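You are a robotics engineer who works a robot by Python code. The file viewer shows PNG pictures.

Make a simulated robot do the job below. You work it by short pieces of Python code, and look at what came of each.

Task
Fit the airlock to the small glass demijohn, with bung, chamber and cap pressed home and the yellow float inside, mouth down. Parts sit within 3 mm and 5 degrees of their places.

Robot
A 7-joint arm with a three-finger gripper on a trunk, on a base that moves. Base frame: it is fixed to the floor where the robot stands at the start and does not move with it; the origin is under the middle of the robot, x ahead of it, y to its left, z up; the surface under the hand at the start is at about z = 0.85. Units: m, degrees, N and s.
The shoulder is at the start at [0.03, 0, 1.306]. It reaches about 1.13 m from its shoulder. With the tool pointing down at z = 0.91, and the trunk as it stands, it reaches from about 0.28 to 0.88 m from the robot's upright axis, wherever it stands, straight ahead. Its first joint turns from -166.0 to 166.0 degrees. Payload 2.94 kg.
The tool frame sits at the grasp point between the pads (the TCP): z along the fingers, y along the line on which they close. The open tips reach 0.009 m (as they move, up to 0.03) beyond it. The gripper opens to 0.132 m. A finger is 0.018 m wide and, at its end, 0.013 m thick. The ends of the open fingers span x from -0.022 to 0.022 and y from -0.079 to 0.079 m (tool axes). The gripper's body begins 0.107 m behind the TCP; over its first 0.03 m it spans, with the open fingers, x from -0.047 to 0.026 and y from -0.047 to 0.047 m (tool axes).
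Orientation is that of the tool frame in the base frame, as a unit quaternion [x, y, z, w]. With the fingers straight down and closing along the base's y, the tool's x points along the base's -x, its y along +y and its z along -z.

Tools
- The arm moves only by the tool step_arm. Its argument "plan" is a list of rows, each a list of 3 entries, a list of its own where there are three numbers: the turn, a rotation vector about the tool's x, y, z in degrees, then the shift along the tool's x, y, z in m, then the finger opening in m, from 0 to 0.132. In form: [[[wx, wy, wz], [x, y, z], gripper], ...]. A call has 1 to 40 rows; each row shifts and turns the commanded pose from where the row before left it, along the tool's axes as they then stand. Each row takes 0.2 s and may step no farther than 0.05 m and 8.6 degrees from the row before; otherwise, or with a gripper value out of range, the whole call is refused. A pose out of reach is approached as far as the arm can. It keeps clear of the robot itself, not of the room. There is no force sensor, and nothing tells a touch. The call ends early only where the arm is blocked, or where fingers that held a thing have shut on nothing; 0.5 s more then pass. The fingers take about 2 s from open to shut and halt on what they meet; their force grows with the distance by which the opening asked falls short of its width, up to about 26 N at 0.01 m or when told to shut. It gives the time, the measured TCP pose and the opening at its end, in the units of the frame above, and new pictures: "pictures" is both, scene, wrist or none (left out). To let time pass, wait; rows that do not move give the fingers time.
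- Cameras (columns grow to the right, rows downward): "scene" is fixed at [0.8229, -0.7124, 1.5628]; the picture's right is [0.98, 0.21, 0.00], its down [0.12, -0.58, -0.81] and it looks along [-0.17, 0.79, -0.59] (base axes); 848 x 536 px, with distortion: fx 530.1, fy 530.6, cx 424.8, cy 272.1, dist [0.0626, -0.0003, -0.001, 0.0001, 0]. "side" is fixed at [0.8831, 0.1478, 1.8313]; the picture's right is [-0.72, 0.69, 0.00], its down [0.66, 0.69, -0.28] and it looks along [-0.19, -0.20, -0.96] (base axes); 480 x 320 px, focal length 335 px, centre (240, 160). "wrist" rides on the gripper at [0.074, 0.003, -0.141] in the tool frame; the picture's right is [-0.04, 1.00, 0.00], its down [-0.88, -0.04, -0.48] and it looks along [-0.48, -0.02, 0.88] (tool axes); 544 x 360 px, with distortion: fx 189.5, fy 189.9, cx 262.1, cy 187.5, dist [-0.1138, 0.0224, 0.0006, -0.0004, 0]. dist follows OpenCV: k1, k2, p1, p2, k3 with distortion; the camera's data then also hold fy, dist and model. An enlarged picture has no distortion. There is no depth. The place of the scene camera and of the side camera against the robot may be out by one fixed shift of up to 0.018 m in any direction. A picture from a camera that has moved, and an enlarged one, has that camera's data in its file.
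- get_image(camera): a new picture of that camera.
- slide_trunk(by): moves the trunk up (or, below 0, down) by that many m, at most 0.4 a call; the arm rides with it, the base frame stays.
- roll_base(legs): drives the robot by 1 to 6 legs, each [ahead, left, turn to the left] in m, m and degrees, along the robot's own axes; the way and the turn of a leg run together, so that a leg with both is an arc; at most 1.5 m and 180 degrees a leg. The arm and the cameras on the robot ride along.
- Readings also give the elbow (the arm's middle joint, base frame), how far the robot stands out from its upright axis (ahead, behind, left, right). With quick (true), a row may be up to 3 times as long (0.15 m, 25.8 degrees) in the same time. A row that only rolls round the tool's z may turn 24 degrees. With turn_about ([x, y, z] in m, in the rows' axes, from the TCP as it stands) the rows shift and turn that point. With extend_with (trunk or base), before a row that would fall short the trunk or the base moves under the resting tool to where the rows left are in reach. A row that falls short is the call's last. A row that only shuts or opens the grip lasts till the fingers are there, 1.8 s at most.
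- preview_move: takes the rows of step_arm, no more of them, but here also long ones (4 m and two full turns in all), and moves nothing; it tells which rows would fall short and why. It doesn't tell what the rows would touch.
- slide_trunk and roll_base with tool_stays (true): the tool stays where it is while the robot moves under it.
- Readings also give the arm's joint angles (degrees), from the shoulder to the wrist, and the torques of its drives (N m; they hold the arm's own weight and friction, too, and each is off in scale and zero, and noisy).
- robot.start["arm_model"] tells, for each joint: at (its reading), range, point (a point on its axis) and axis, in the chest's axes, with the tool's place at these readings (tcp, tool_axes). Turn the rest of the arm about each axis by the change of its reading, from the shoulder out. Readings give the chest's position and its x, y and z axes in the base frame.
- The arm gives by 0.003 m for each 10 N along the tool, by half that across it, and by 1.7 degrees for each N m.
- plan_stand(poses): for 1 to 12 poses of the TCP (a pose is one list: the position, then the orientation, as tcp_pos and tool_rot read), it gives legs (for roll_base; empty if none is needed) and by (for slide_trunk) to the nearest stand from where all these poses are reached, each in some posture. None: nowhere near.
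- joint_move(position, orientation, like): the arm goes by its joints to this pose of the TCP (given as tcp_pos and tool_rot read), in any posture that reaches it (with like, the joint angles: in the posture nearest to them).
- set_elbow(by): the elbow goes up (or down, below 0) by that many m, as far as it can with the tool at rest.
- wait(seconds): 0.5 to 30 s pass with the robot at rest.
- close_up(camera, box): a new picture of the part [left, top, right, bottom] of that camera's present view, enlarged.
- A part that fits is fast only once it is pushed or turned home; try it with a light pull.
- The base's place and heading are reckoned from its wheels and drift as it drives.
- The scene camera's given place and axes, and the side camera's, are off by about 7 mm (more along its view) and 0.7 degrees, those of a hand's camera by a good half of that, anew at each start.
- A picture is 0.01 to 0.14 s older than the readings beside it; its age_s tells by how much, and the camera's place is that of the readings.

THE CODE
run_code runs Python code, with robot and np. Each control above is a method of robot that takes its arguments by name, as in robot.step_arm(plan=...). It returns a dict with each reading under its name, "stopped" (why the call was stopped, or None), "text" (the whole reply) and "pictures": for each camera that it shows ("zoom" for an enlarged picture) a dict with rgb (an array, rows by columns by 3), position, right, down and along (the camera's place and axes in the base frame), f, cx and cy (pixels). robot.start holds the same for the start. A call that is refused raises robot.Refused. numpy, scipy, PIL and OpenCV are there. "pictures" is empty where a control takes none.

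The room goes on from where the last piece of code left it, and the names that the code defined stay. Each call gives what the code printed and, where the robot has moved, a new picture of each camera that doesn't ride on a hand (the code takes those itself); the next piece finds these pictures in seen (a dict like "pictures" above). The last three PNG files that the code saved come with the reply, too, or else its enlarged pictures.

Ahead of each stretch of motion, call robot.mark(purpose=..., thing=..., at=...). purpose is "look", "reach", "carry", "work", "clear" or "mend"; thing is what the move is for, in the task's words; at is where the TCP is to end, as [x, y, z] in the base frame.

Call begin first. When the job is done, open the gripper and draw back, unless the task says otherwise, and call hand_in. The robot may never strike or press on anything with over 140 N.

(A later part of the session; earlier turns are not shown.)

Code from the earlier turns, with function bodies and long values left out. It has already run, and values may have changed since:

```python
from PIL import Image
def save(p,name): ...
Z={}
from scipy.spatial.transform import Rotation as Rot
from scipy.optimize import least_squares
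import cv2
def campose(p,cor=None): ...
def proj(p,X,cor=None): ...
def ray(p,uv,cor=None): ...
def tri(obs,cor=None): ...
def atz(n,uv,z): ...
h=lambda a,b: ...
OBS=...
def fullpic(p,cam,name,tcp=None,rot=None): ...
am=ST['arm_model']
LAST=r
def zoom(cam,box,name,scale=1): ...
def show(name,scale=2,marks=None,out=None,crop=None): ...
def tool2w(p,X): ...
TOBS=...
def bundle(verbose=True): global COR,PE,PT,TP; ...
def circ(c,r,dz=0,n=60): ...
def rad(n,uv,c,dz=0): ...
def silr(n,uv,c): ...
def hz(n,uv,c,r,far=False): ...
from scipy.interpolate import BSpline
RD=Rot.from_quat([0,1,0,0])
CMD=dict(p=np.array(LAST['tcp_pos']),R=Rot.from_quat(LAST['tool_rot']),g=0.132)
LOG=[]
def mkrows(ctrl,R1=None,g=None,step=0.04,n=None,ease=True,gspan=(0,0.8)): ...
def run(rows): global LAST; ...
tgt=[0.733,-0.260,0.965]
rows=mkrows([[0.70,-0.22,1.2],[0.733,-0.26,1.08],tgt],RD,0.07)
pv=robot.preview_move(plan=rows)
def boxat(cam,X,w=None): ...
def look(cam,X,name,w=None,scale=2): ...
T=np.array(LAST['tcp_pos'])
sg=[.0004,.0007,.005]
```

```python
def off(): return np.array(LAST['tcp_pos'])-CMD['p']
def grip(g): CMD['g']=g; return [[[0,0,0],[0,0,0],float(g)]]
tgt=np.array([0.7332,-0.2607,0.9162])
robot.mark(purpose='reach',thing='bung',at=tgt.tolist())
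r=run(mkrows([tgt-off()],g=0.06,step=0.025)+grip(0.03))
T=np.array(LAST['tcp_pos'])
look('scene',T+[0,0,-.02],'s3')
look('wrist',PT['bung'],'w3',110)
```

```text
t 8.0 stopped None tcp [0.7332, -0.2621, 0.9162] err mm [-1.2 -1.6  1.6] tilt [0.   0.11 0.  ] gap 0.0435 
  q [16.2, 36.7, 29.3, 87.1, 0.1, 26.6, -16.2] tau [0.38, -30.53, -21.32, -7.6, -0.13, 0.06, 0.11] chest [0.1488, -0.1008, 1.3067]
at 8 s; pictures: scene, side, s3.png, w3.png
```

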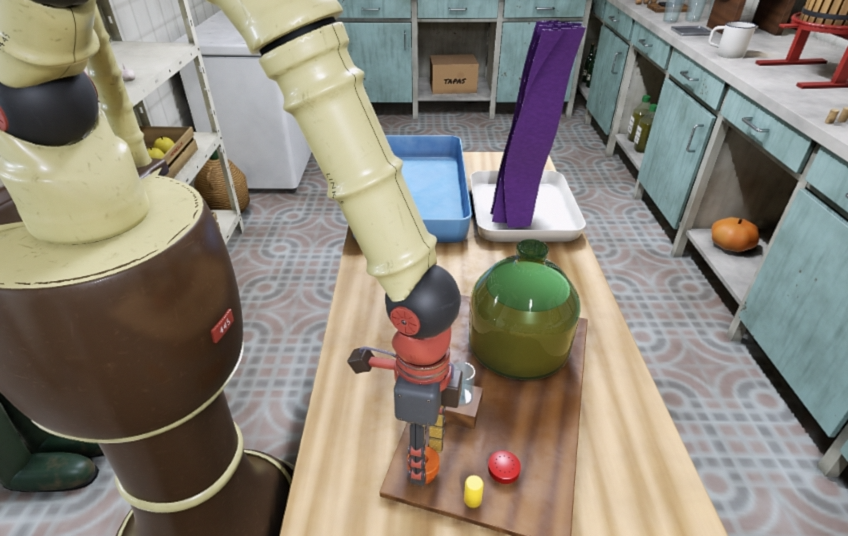

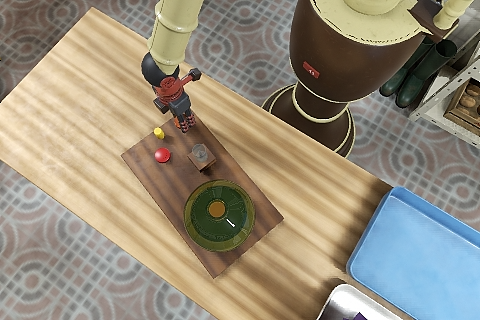

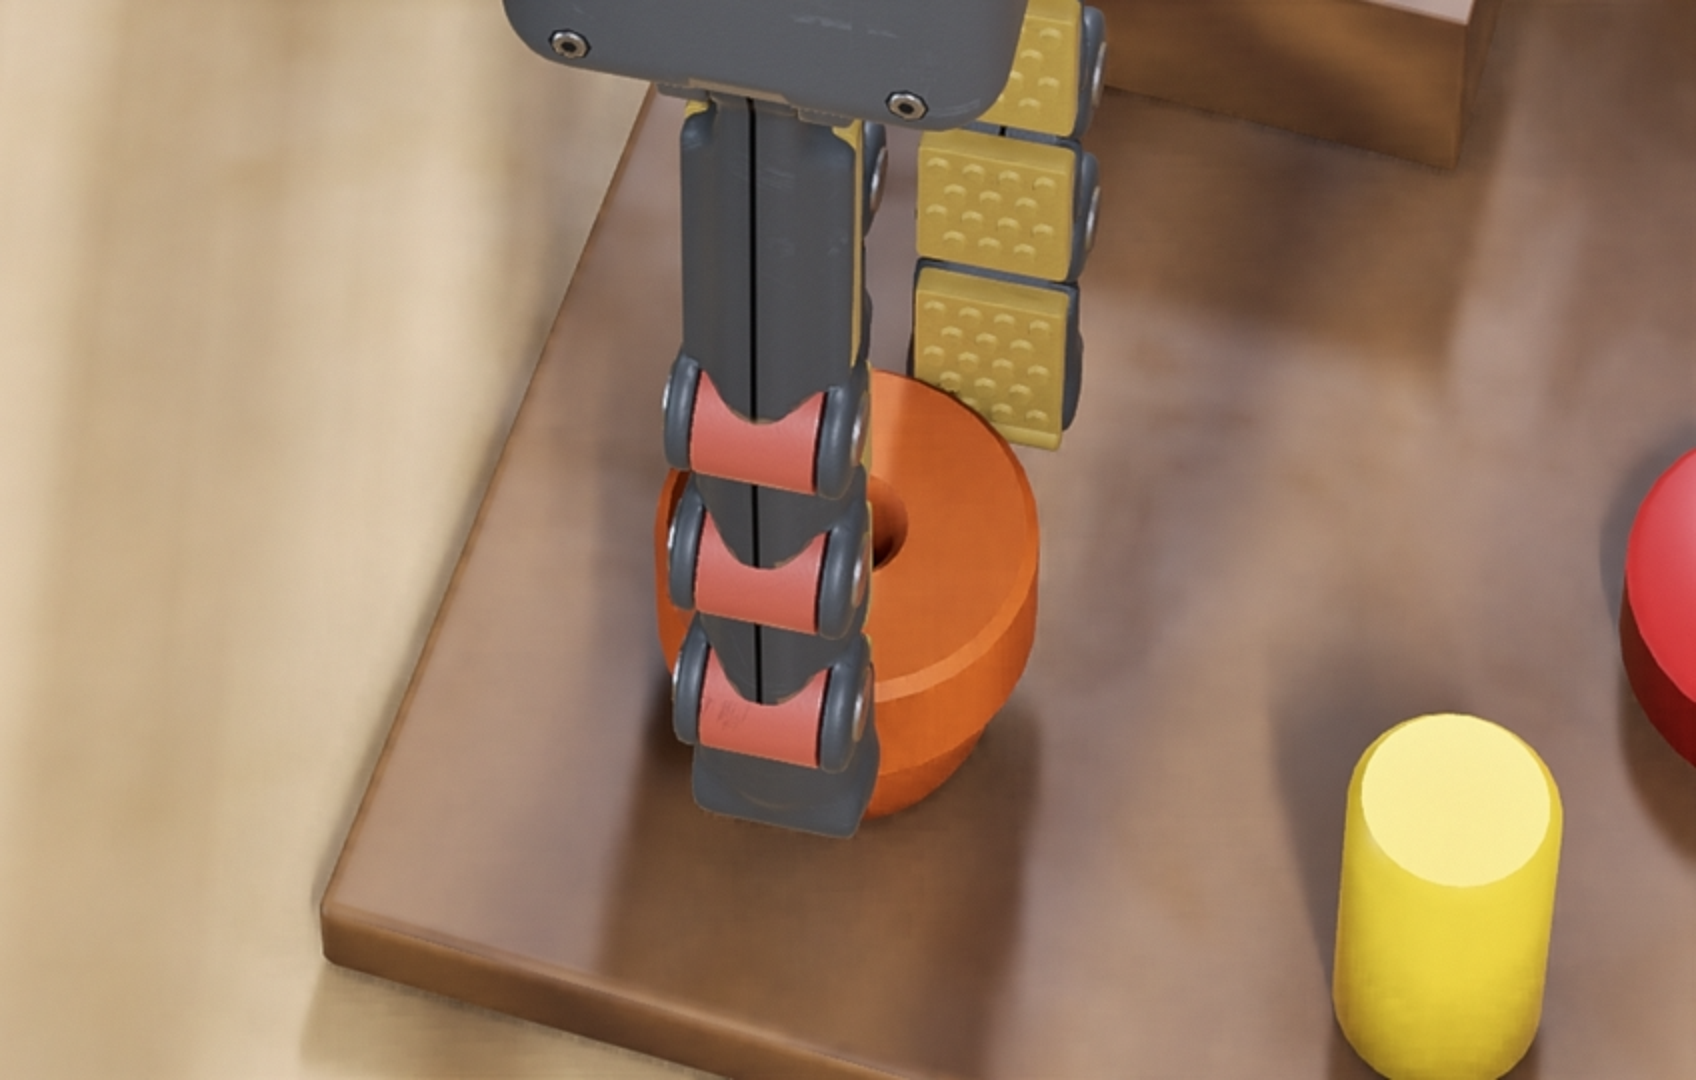

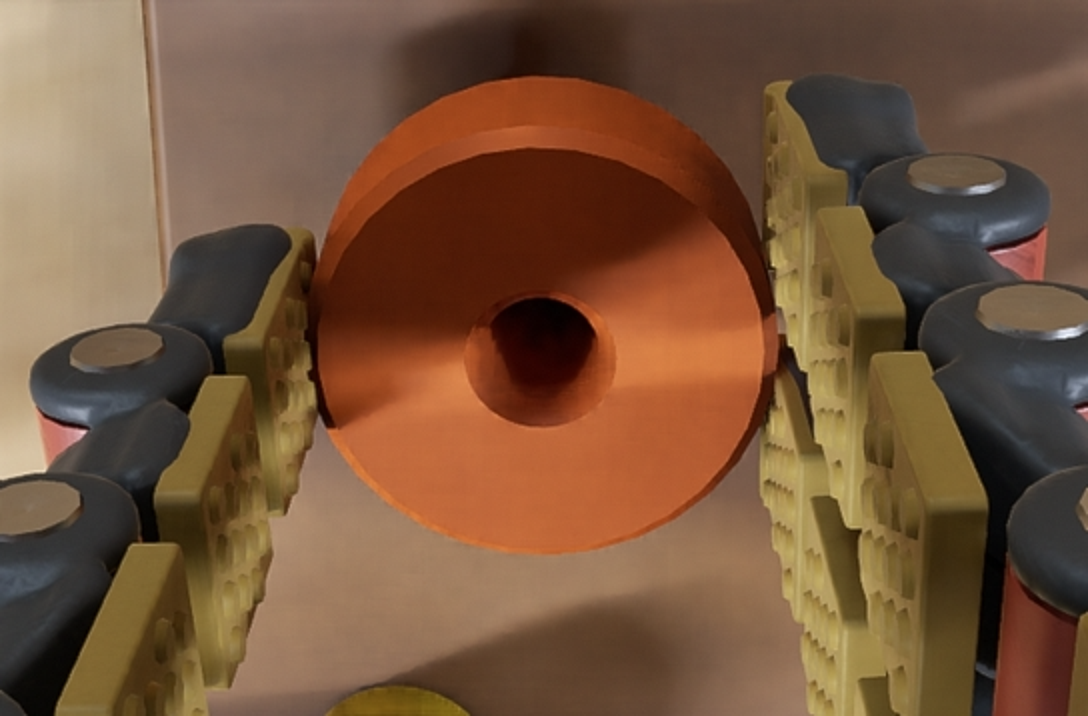

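```python
tgt=np.array([0.8468,0.0322,1.153])
robot.mark(purpose='carry',thing='bung',at=tgt.tolist())
p=CMD['p']
rows=mkrows([[p[0],p[1],1.06],[0.76,-0.19,1.21],[0.848,0.03,1.23],tgt-[-.0012,0,.0016]])
r=run(rows)
look('scene',PT['neck']+[0,0,.025],'s4')
look('wrist',PT['neck']+[0,0,.025],'w4',120)
look('side',PT['neck']+[0,0,.025],'d4')
```

```text
t 12.3 stopped None tcp [0.8467, 0.0315, 1.1545] err mm [-1.3 -0.7  3.1] tilt [0.   0.11 0.  ] gap 0.0435 
  q [-10.8, 31.6, 16.1, 75.2, 0.0, 56.8, 10.9] tau [0.66, -33.08, -24.5, -12.31, 0.0, 0.0, 0.05] chest [0.1483, -0.0976, 1.3067]
at 12 s; pictures: scene, side, s4.png, w4.png, d4.png
```

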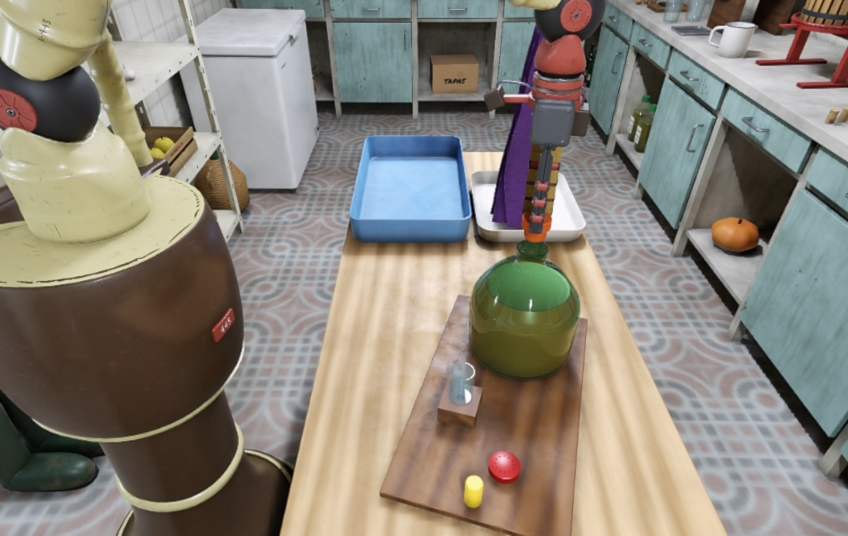

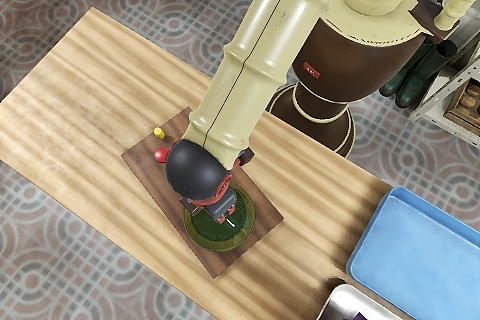

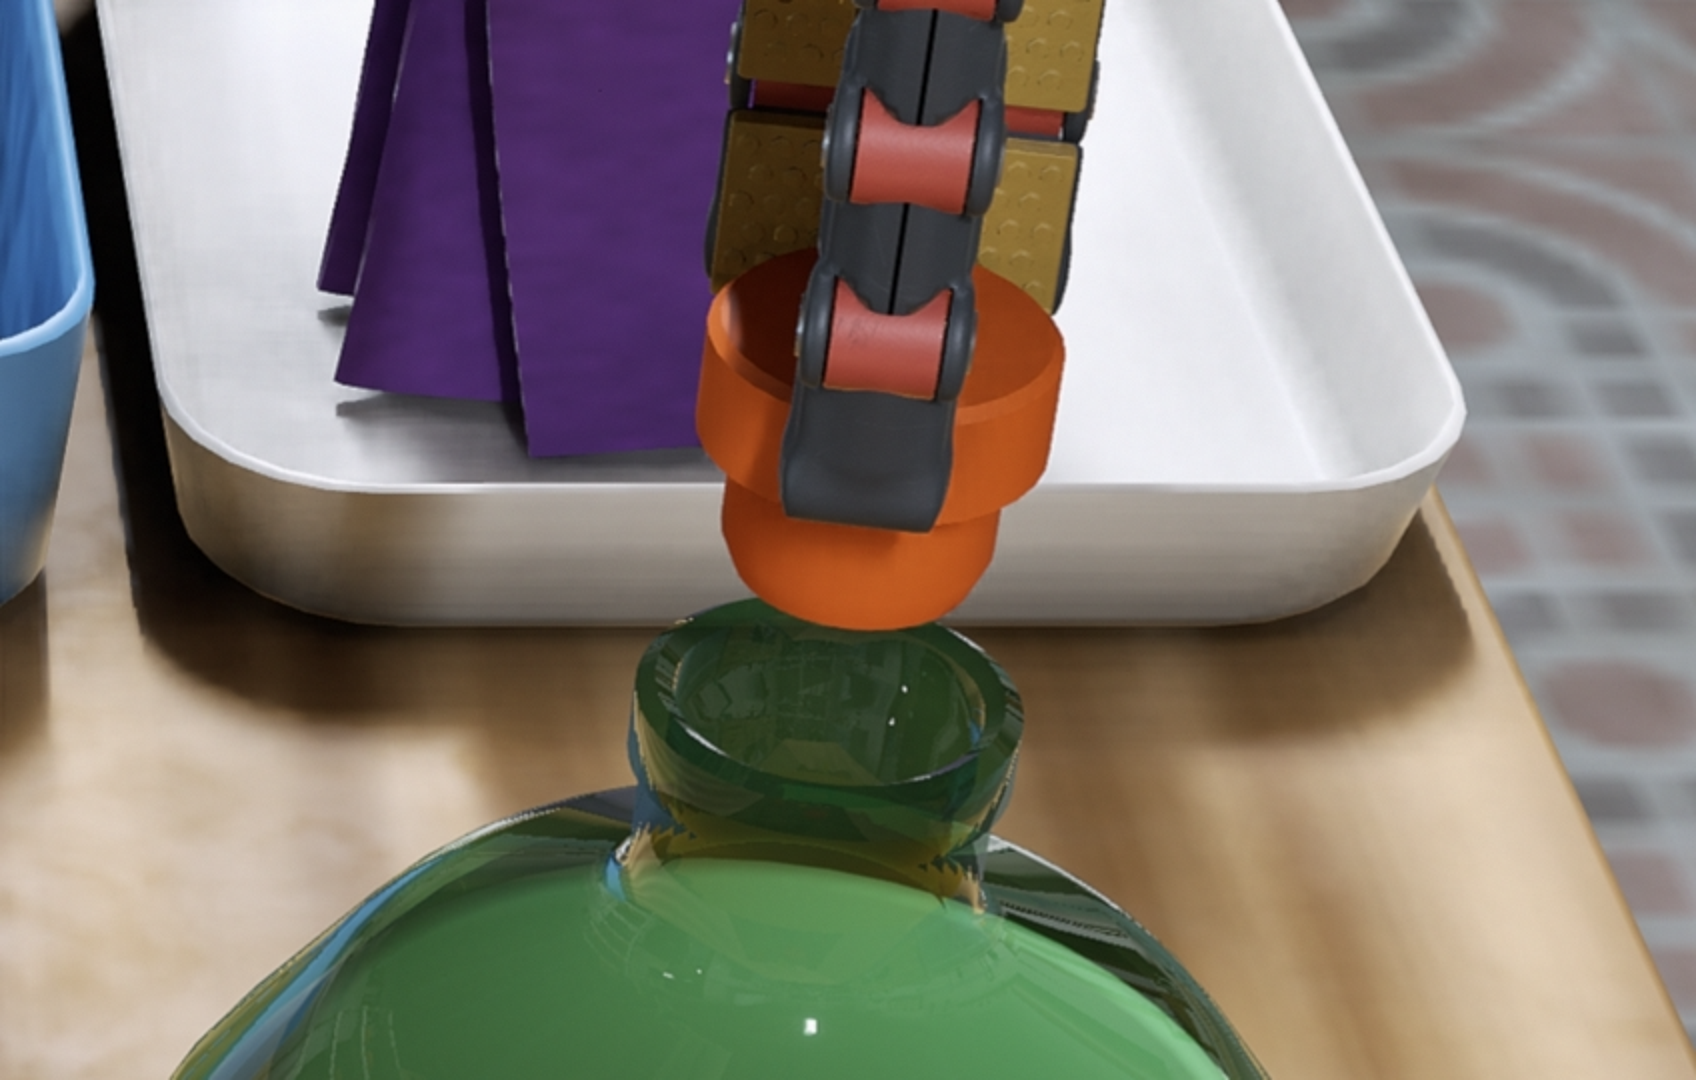

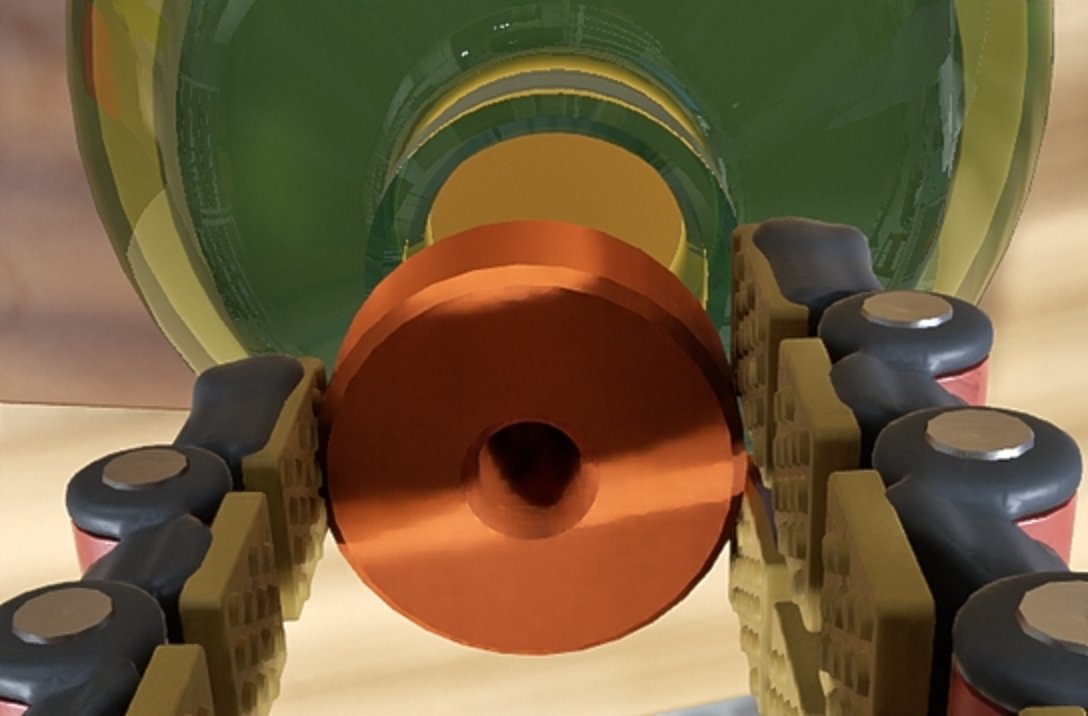

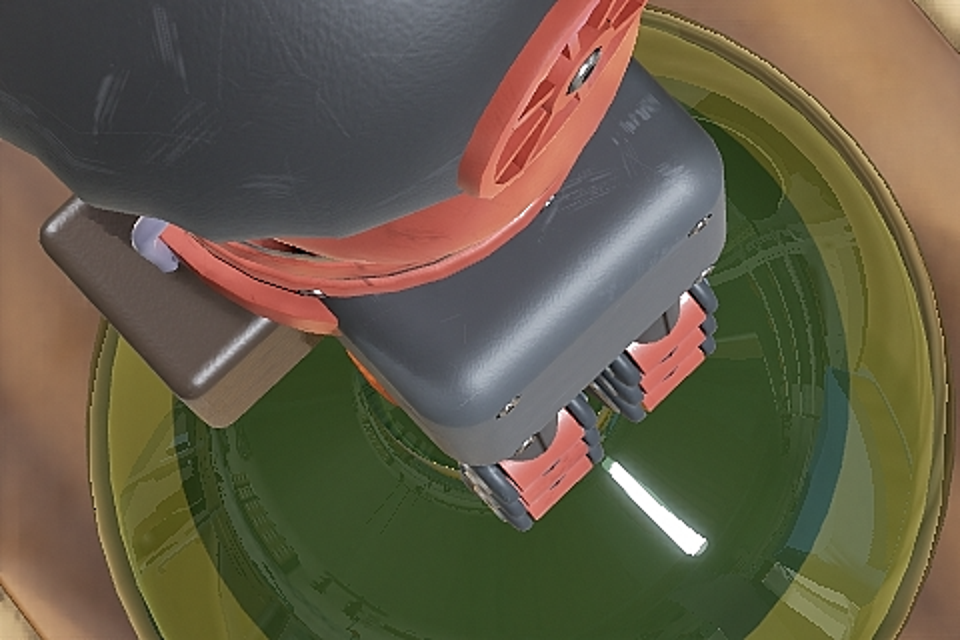

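```python
def circ3(c,r,dz=0,tilt=(0,0),n=360):
    a=np.linspace(0,2*np.pi,n,endpoint=False)
    return np.array(c)+Rot.from_rotvec([tilt[0],tilt[1],0]).apply(np.c_[r*np.cos(a),r*np.sin(a),np.full(n,dz)])
def sdist(name,X,uvs):
    hull=cv2.convexHull((proj(Z[name],X)).astype(np.float32),returnPoints=False).ravel()
    P=proj(Z[name],X)[hull]; Q=np.roll(P,-1,0); t=Q-P; t/=np.linalg.norm(t,axis=1)[:,None]; nrm=np.c_[t[:,1],-t[:,0]]
    if (nrm[0]@(P[0]-P.mean(0)))<0: nrm=-nrm
    return np.array([np.max(((uv-P)*nrm).sum(1)) for uv in np.array(uvs)/2])
def fit(c0,items,free=(),tilt=False,pr=True):
    # items: (pic, [(r,dz),...], pts in 2x px); r,dz may be names in free dict
    fn=list(free)
    def res(x):
        d=dict(zip(fn,x[5:])); g=lambda v:d[v] if isinstance(v,str) else v
        out=[x[3:5]*(1 if tilt else 1e4)]
        for n,cs,pts in items:
            out.append(sdist(n,np.vstack([circ3(x[:3],g(r),g(dz),x[3:5]) for r,dz in cs]),pts))
        return np.concatenate(out)
    s=least_squares(res,np.r_[c0,0,0,[free[k] for k in fn]],x_scale=1e-3,loss='soft_l1')
    if pr: print('c',s.x[:3],'tilt',np.degrees(s.x[3:5]).round(2),dict(zip(fn,(s.x[5:]*1e3).round(2).tolist())),'rms',np.sqrt(np.mean(s.fun**2)).round(2))
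    return s.x[:3]
NK=fit(PT['neck'],[('s4',[('ro',0)],[(634,692),(650,650),(690,617),(750,598),(945,624),(990,657),(1024,715)]),
 ('s4',[('ri',0)],[(700,745),(780,780),(850,787),(940,772),(985,718)]),
 ('w4',[('ro',0)],[(367,270),(385,195),(430,139),(490,105),(555,94),(620,104),(680,137),(720,187)]),
 ('w4',[('ri',0)],[(435,172),(490,129),(555,116),(620,128),(675,168)])],dict(ro=.0256,ri=.021))
T=np.array(LAST['tcp_pos'])
BG=fit(T-[0,0,.0177],[('s4',[('r',-.0015),('r','h')],[(707,325),(702,365),(696,410),(707,453),(745,487),(1065,350),(1056,410),(1046,472),(1005,509),(945,524),(750,270),(800,251),(1000,277),(1040,305)]),
 ('w4',[('r',-.0015),('r','h')],[(540,220),(440,240),(370,303),(640,245),(700,305),(540,655),(420,618),(650,622)]),
 ('w4',[('r',-.0015)],[(540,264),(440,288),(640,291)]),
 ('w4',[('r2',0)],[(535,284),(440,309),(335,475),(732,478),(640,315)]),
 ('w4',[('rh',0)],[(461,478),(599,478),(530,416),(530,539)]),
 ('s4',[('rp','h'),('rp',-.028)],[(725,480),(722,505),(1000,515),(996,545)])],dict(r=.0225,r2=.021,h=-.016,rh=.007,rp=.0175),tilt=True)
print('neck-bung',(NK-BG)*1e3,'bung-tcp',(BG-T)*1e3)
show('w4',2,[(circ(NK,.0256),(255,0,0)),(circ(NK,.021),(255,255,0)),(circ(BG,.0225,-.016),(0,255,255)),(circ(BG,.0175,NK[2]-BG[2]),(0,0,255))])
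show('s4',2,[(circ(NK,.0256),(255,0,0)),(circ(NK,.021),(255,255,0)),(circ(BG,.0225,-.016),(0,255,255)),(circ(BG,.015,-.036),(0,255,255)),(circ(BG,.0175,NK[2]-BG[2]),(0,0,255))],crop=(280,100,580,440))
```

```text
c [0.846  0.034  1.0768] tilt [-0. -0.] {'ro': 25.25, 'ri': 22.04} rms 1.79
c [0.8469 0.0316 1.1332] tilt [ 3.64 -0.9 ] {'r': 22.61, 'r2': 20.68, 'h': -14.13, 'rh': 7.06, 'rp': 17.69} rms 1.87
neck-bung [ -0.9283   2.3415 -56.4331] bung-tcp [  0.22     0.1328 -21.267 ]
at 12 s; pictures: w4.png, s4.png
```

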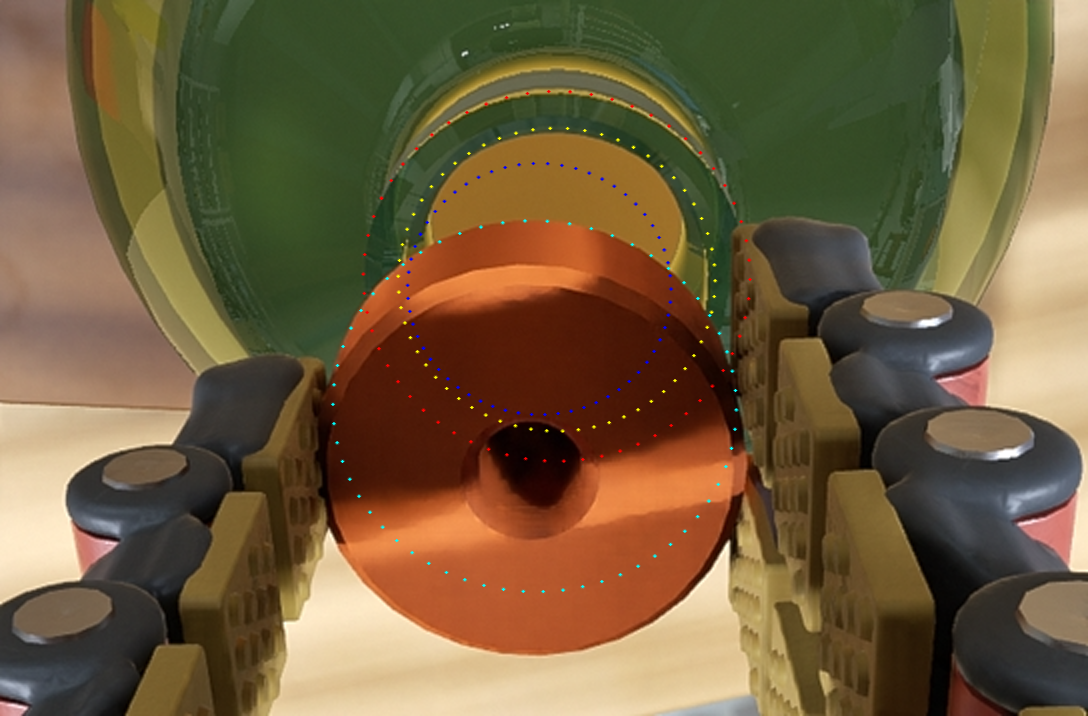

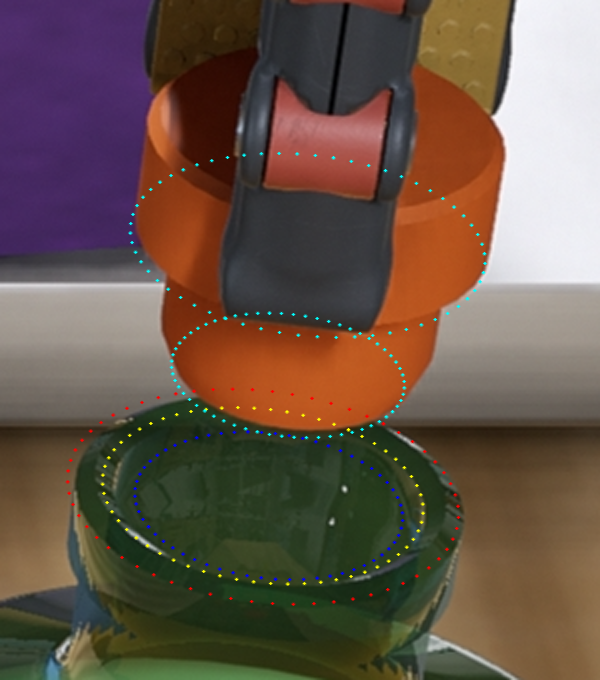

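```python
def fit1(name,c0,items,free={},tilt=False):
    # single picture; depth is held at that of c0. returns centre pixel
    C,R=campose(Z[name]); d=(c0-C)/np.linalg.norm(c0-C); fn=list(free)
    def res(x):
        dd=dict(zip(fn,x[5:])); g=lambda v:dd[v] if isinstance(v,str) else v
        out=[x[3:5]*(1 if tilt else 1e4),[(x[:3]-c0)@d*1e4]]
        for cs,pts in items: out.append(sdist(name,np.vstack([circ3(x[:3],g(r),g(dz),x[3:5]) for r,dz in cs]),pts))
        return np.concatenate(out)
    s=least_squares(res,np.r_[c0,0,0,[free[k] for k in fn]],x_scale=1e-3,loss='soft_l1')
    uv=proj(Z[name],s.x[:3])[0]
    print(name,'c',s.x[:3],'tilt',np.degrees(s.x[3:5]).round(2),dict(zip(fn,(s.x[5:]*1e3).round(2).tolist())),'rms',np.sqrt(np.mean(s.fun**2)).round(2),uv)
    return (name,tuple(uv))
a=fit1('s4',PT['neck'],[([('ro',0)],[(634,692),(650,650),(690,617),(750,598),(945,624),(990,657),(1024,715)]),([('ri',0)],[(700,745),(780,780),(850,787),(940,772),(985,718)])],dict(ro=.0256,ri=.021))
b=fit1('w4',PT['neck'],[([('ro',0)],[(367,270),(385,195),(430,139),(490,105),(555,94),(620,104),(680,137),(720,187)]),([('ri',0)],[(435,172),(490,129),(555,116),(620,128),(675,168)])],dict(ro=.0256,ri=.021))
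b=fit1('w4',PT['neck'],[([(.0255,0)],[(367,270),(385,195),(430,139),(490,105),(555,94),(620,104),(680,137),(720,187)]),([('ri',0)],[(435,172),(490,129),(555,116),(620,128),(675,168)])],dict(ri=.021))
c0=T-[0,0,.0177]
for tl in(True,False):
  c=fit1('s4',c0,[([('r',-.0015),('r','h')],[(707,325),(702,365),(696,410),(707,453),(745,487),(1065,350),(1056,410),(1046,472),(1005,509),(945,524),(750,270),(800,251),(1000,277),(1040,305)]),([('rp','h'),('rp',-.028)],[(725,480),(722,505),(1000,515),(996,545)])],dict(r=.0225,h=-.016,rp=.0175),tl)
  d=fit1('w4',c0,[([('r',-.0015),('r','h')],[(540,220),(440,240),(370,303),(640,245),(700,305),(540,655),(420,618),(650,622)]),([('r',-.0015)],[(540,264),(440,288),(640,291)]),([('r2',0)],[(535,284),(440,309),(335,475),(732,478),(640,315)]),([('rh',0)],[(461,478),(599,478),(530,416),(530,539)])],dict(r=.0225,r2=.021,h=-.016,rh=.007),tl)
e=fit1('w3',PT['bung'],[([('rh',0)],[(464,360),(617,360),(540,290),(540,427)])],dict(rh=.007))
OBS['neck'].append(b)
TOBS['bg']=([0,0,.0177],[.002,.002,.001],[c,d])
bundle()
```

```text
s4 c [0.8468 0.0325 1.0769] tilt [ 0. -0.] {'ro': 25.51, 'ri': 20.56} rms 0.92 [414.1428 350.1606]
w4 c [0.8456 0.0338 1.0765] tilt [-0. -0.] {'ro': 24.93, 'ri': 21.92} rms 0.6 [277.7521 141.3673]
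w4 c [0.8462 0.034  1.0767] tilt [ 0. -0.] {'ri': 22.53} rms 0.87 [278.3289 143.8801]
s4 c [0.8473 0.0306 1.1352] tilt [ 0.85 -0.06] {'r': 22.42, 'h': -15.73, 'rp': 17.68} rms 0.43 [443.8135 163.5509]
w4 c [0.8453 0.0319 1.1361] tilt [-0.36 -1.51] {'r': 21.61, 'r2': 20.11, 'h': -18.34, 'rh': 6.87} rms 0.94 [266.6944 238.5823]
s4 c [0.8473 0.0307 1.1354] tilt [ 0. -0.] {'r': 22.4, 'h': -16.1, 'rp': 17.68} rms 0.44 [443.9573 162.6671]
w4 c [0.8453 0.0319 1.1361] tilt [-0. -0.] {'r': 21.76, 'r2': 20.19, 'h': -16.57, 'rh': 6.94} rms 0.98 [266.6802 238.6868]
w3 c [ 0.733  -0.261   0.8985] tilt [-0.  0.] {'rh': 7.15} rms 0.07 [270.2407 179.9372]
cost 20.836106982183722 151
scene [10.0529 -0.313  20.4964] [-0.1813 -0.1556 -0.255 ]
side [-2.8386 -0.5746  0.7346] [ 0.146   0.1964 -0.0319]
wrist [ 2.477  -3.2596  2.9137] [-0.1644  0.0283 -0.5818]
bung [ 0.7331 -0.2605  0.8989] [0.7 0.7 1.1]
float [ 0.8073 -0.2829  0.9029] [0.7 0.8 1.1]
cap [ 0.8446 -0.2276  0.8756] [0.8 0.8 1.2]
rim [ 0.7656 -0.137   0.9525] [0.6 0.7 0.9]
tube [ 0.7655 -0.1373  0.9387] [0.6 0.7 0.9]
neck [0.8462 0.0335 1.077 ] [0.7 0.7 1. ]
st1 [ 0.7339 -0.1647  0.8925] [0.6 0.7 1.1]
st2 [ 0.7386 -0.1049  0.8916] [0.7 0.8 1.1]
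st3 [ 0.7975 -0.1094  0.8918] [0.7 0.8 1.1]
st4 [ 0.7929 -0.1687  0.8926] [0.7 0.8 1.1]
b1 [ 0.6791 -0.2997  0.861 ] [0.9 1.  1.4]
f1 [0.0223 0.0661 0.0081]
f2 [0.0041 0.066  0.0078]
f3 [-0.0037  0.066   0.008 ]
f4 [-0.0219  0.0659  0.0076]
t1 [ 0.0092 -0.0671  0.0078]
t2 [-0.0088 -0.067   0.0074]
p1 [-0.0228  0.0772 -0.0214]
p2 [-0.0229  0.0779 -0.0474]
p3 [-0.0228  0.0785 -0.0732]
g1 [0.022  0.0352 0.0249]
g2 [0.0038 0.0353 0.0255]
g3 [-0.0042  0.0355  0.0261]
g4 [-0.0221  0.0355  0.0262]
u1 [ 0.0089 -0.0348  0.0255]
u2 [-0.0092 -0.0348  0.0256]
bg [0.0007 0.0003 0.0189]
[ 0.497  -0.0409  1.3142] [-0.2  -0.76  0.06] [-0.05 -0.13  0.08]
[ 0.6383 -0.1408  1.3138] [-0.1  -0.07  0.01] [ 0.08 -0.   -0.02]
[ 0.7318 -0.2602  0.9666] [-0.22  0.31  0.13] [-0.03  0.06  0.07]
[0.8467 0.0315 1.1545] [ 0.31 -0.25 -0.16] [-0.01  0.01  0.  ]
at 12 s; pictures: none, as the robot has not moved
```

```python
def warp(src,dst):
    a,b=Z[src],Z[dst]; s=b['f']/a['f']
    M=np.array([[s,0,b['cx']-.5-s*(a['cx']-.5)],[0,s,b['cy']-.5-s*(a['cy']-.5)]])
    return cv2.warpAffine(a['rgb'],M,b['rgb'].shape[1::-1],flags=cv2.INTER_CUBIC)
def blend(src,dst,out='blend'):
    im=(0.5*warp(src,dst)+0.5*Z[dst]['rgb']).astype(np.uint8)
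    Image.fromarray(cv2.resize(im,None,fx=2,fy=2,interpolation=cv2.INTER_CUBIC)).save(out+'.png')
blend('w3','w4')
def fk(q):
    P=np.array(am['point'],float);A=np.array(am['axis'],float);t=np.array(am['tcp'],float)
    for i in range(7):
        R=Rot.from_rotvec(A[i]/np.linalg.norm(A[i])*np.radians(q[i]-am['at'][i]))
        if i<6:
            P[i+1:]=P[i]+R.apply(P[i+1:]-P[i]);A[i+1:]=R.apply(A[i+1:])
        t=P[i]+R.apply(t-P[i])
    return P,A,t
def force(r,ref):
    P,A,t=fk(r['joint angles']); J=np.cross(A,t+[0,0,-.04]-P)
    w=1/np.array([.4,.5,.4,.3,.1,.1,.1])
    return np.linalg.lstsq(J*w[:,None],w*(np.array(r['joint torques'])-ref['joint torques']),rcond=None)[0].round(1)
NK=tri([a,b])[0]; BG=tri([c,d])[0]; print(NK,BG,(NK-BG)*1e3,(BG-T)*1e3)
```

```text
[0.8462 0.0339 1.0766] [0.8463 0.0318 1.135 ] [ -0.098    2.0346 -58.4251] [ -0.4276   0.3255 -19.4682]
at 12 s; pictures: blend.png
```

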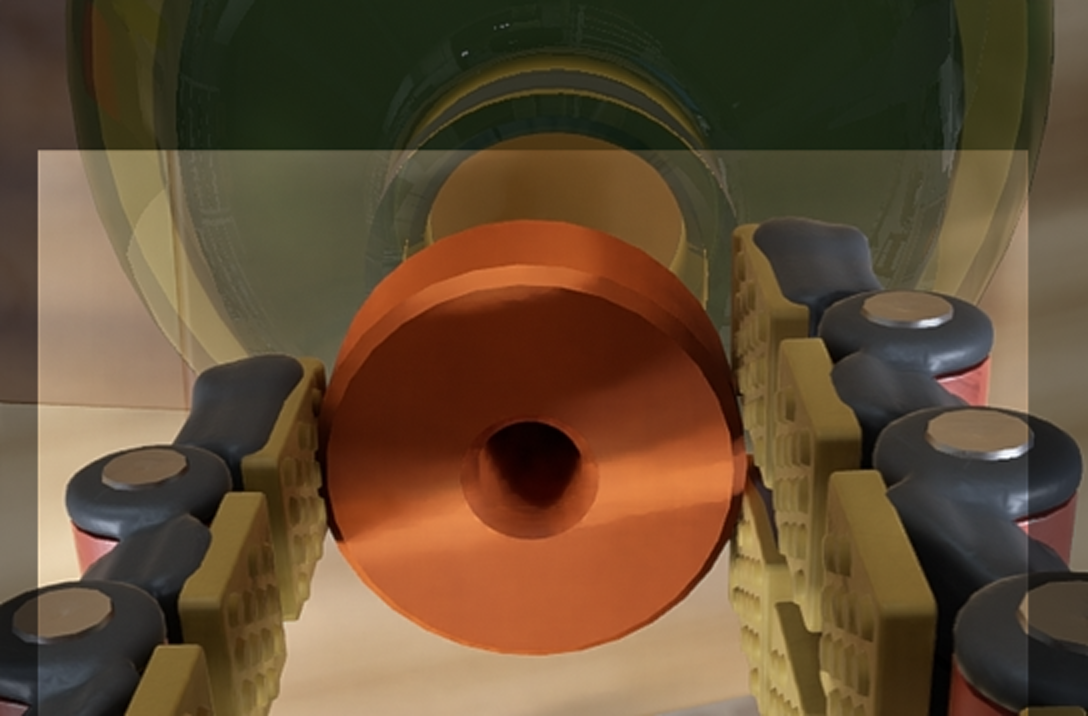

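```python
REF=LAST; OFF=off(); p=CMD['p'].copy()
d=np.array([-0.0001,0.0020,-0.0424])
robot.mark(purpose='carry',thing='bung',at=(T+d).tolist())
r=run(mkrows([p+d*[1,1,.2],p+d*[1,1,.5],p+d],step=0.008))
print(force(r,REF),(off()-OFF)*1e3)
SB=boxat('scene',NK+[0,0,.025]); WB=boxat('wrist',np.array(LAST['tcp_pos'])-[0,0,.03],110)
zoom('scene',SB,'s5',2); zoom('wrist',WB,'w5',0); blend('w4','w5')
```

```text
t 14.1 stopped None tcp [0.8469, 0.0325, 1.1121] err mm [-1.  -1.7  3.1] tilt [0.   0.11 0.  ] gap 0.0435 
  q [-11.0, 33.6, 17.8, 75.4, 0.0, 52.9, 11.1] tau [1.24, -31.0, -22.8, -11.03, -0.08, -0.04, 0.0] chest [0.1483, -0.0974, 1.3067]
[ 0.2 -0.5 -3.3] [ 0.3 -1.   0. ]
at 14 s; pictures: scene, side, s5.png, blend.png
```

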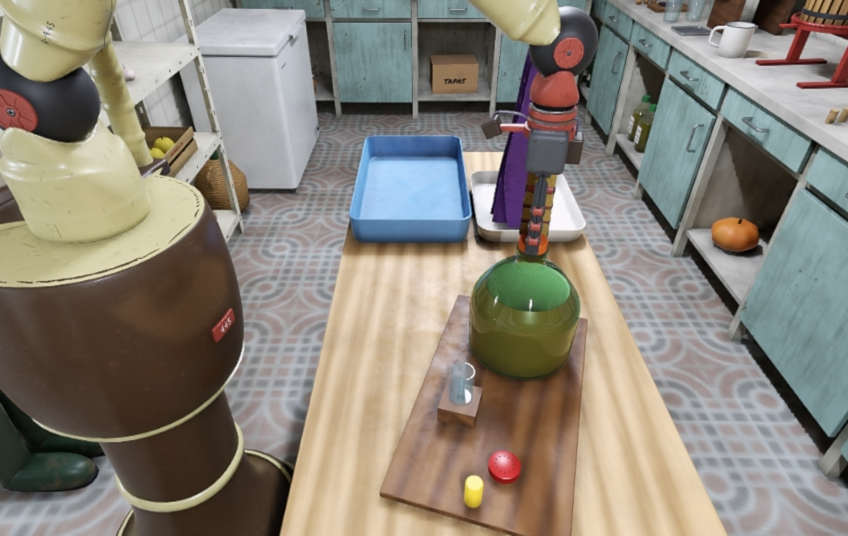

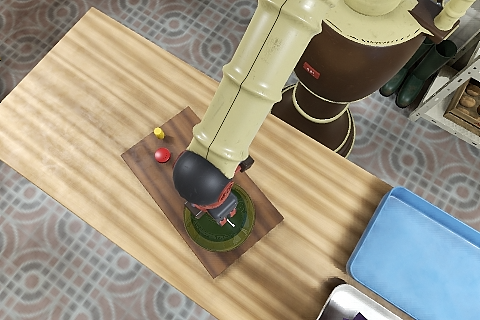

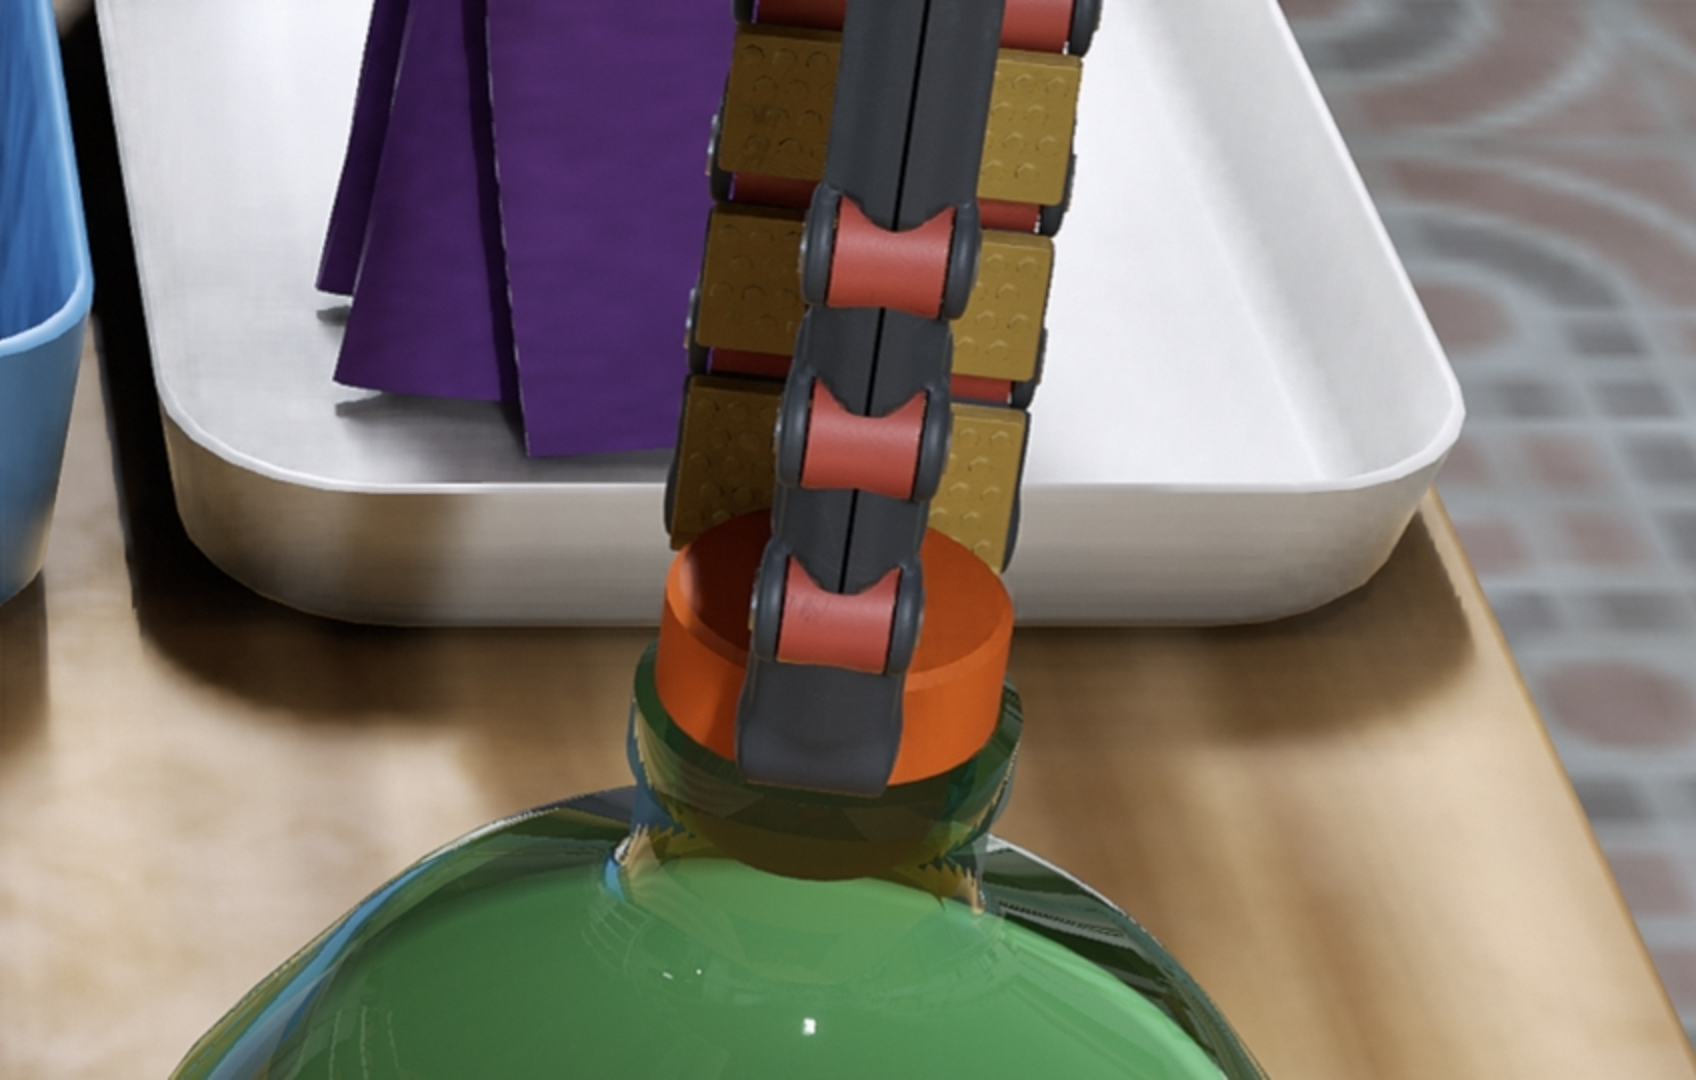

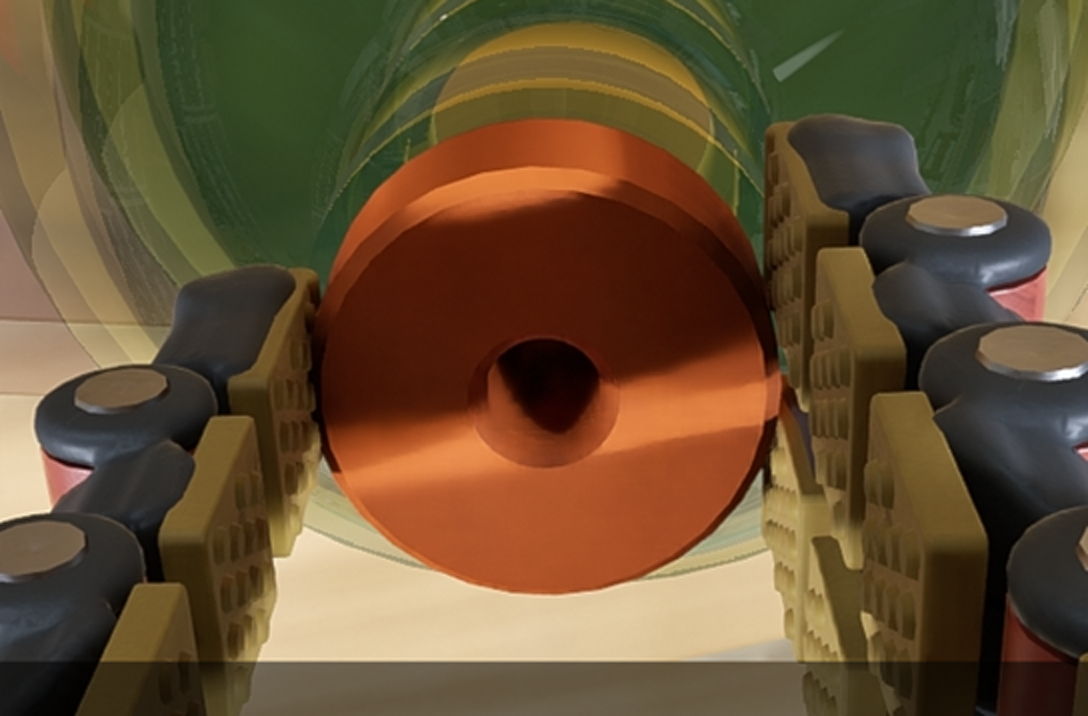

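```python
REF=LAST; OFF=off(); p=CMD['p'].copy(); T=np.array(LAST['tcp_pos']); P_SEAT=p.copy()
robot.mark(purpose='work',thing='bung',at=(T+[0,0,-.002]).tolist())
r=run(mkrows([p+[0,0,-.009]],step=0.003))
print(force(r,REF),(off()-OFF)*1e3)
zoom('scene',SB,'s6',2); zoom('wrist',WB,'w6',0); blend('w5','w6')
```

```text
t 15.3 stopped None tcp [0.8467, 0.0342, 1.1102] err mm [-1.2  0.  10.2] tilt [ 0.11 -0.    0.23] gap 0.0435 
  q [-11.0, 34.2, 17.8, 74.8, 0.1, 52.9, 10.8] tau [1.49, -21.99, -16.04, -7.2, -0.08, -0.79, 0.16] chest [0.146, -0.0981, 1.3042]
[  2.5   0.4 -14.1] [-0.2  1.7  7.1]
at 15 s; pictures: scene, side, s6.png, blend.png
```

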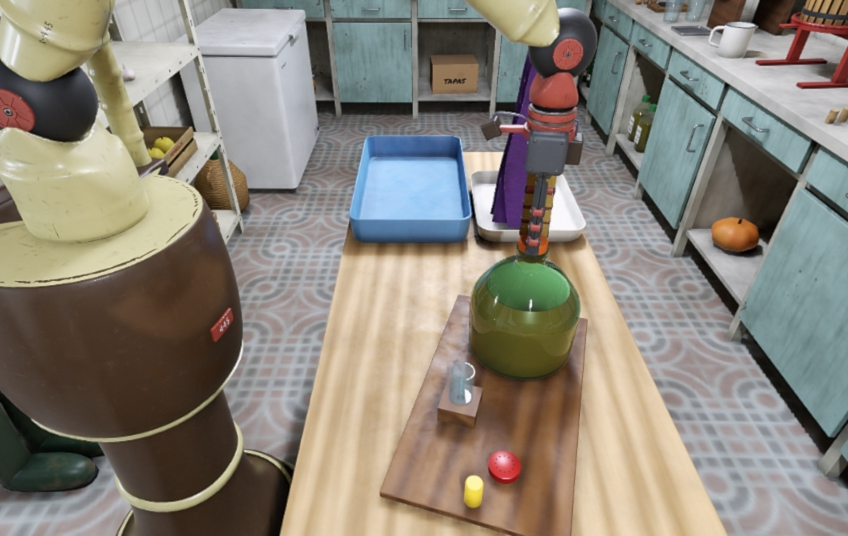

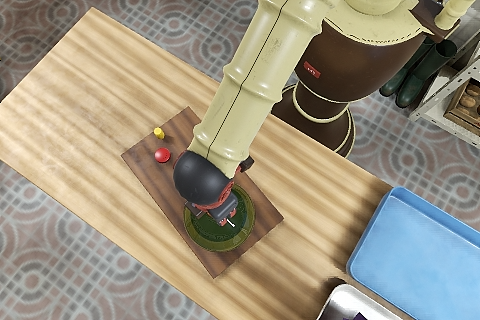

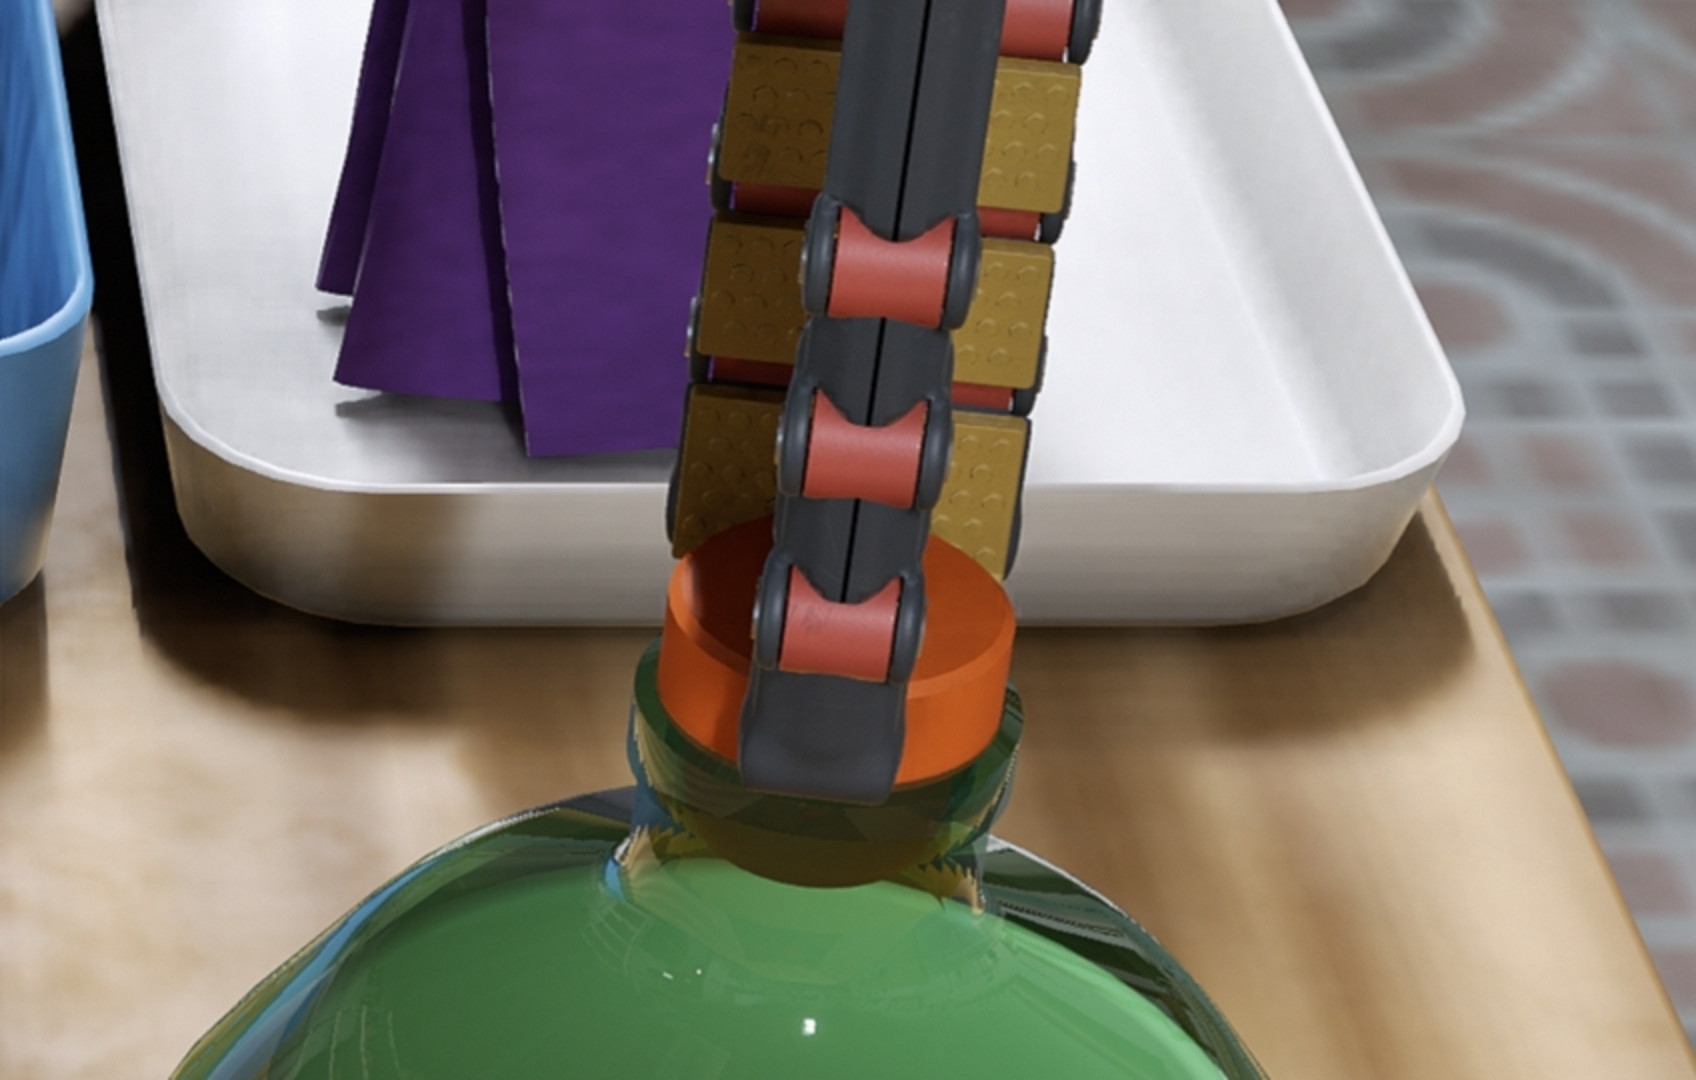

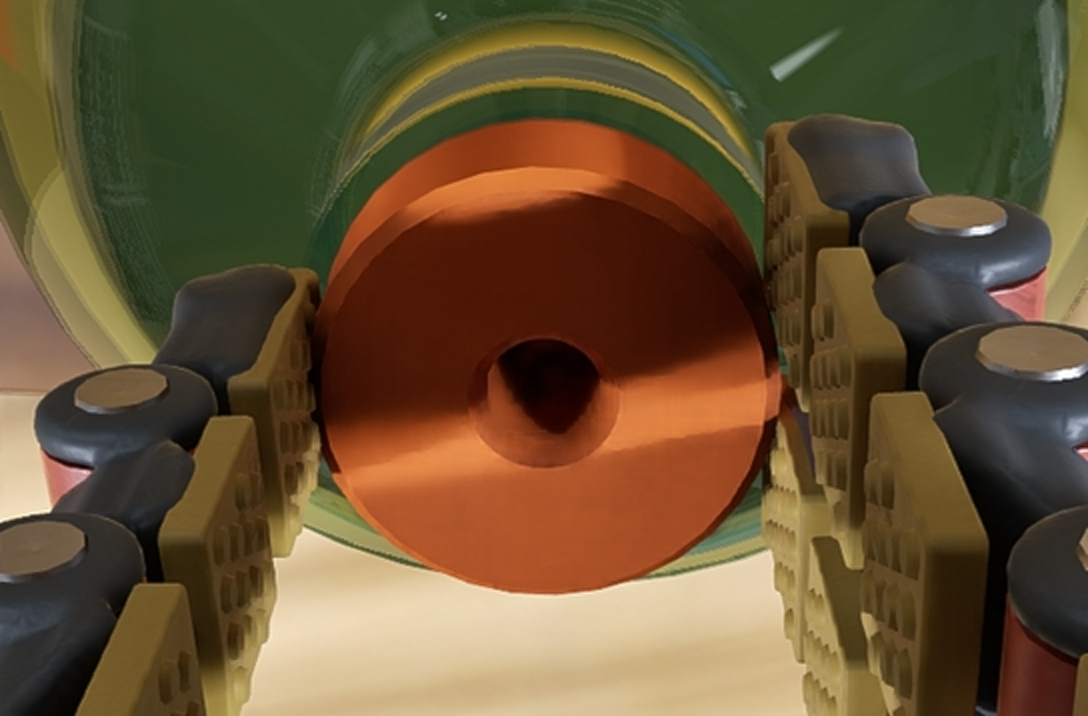

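```python
r=run(mkrows([P_SEAT+[0,0,-.016]],step=0.003))
print(force(r,REF),(off()-OFF)*1e3)
zoom('scene',SB,'s7',0); zoom('wrist',WB,'w7',0); blend('w5','w7'); blend('s6','s7','blend2')
```

```text
t 16.4 stopped None tcp [0.8481, 0.0336, 1.1075] err mm [ 0.2 -0.6 14.5] tilt [-0.11 -0.11  0.46] gap 0.0429 
  q [-11.0, 34.8, 17.8, 74.4, 0.0, 52.8, 10.6] tau [1.33, -20.05, -14.28, -5.94, 0.05, -1.46, 0.34] chest [0.1443, -0.0975, 1.3062]
[  4.3   1.2 -18.7] [ 1.2  1.1 11.4]
at 16 s; pictures: scene, side, blend.png, blend2.png
```

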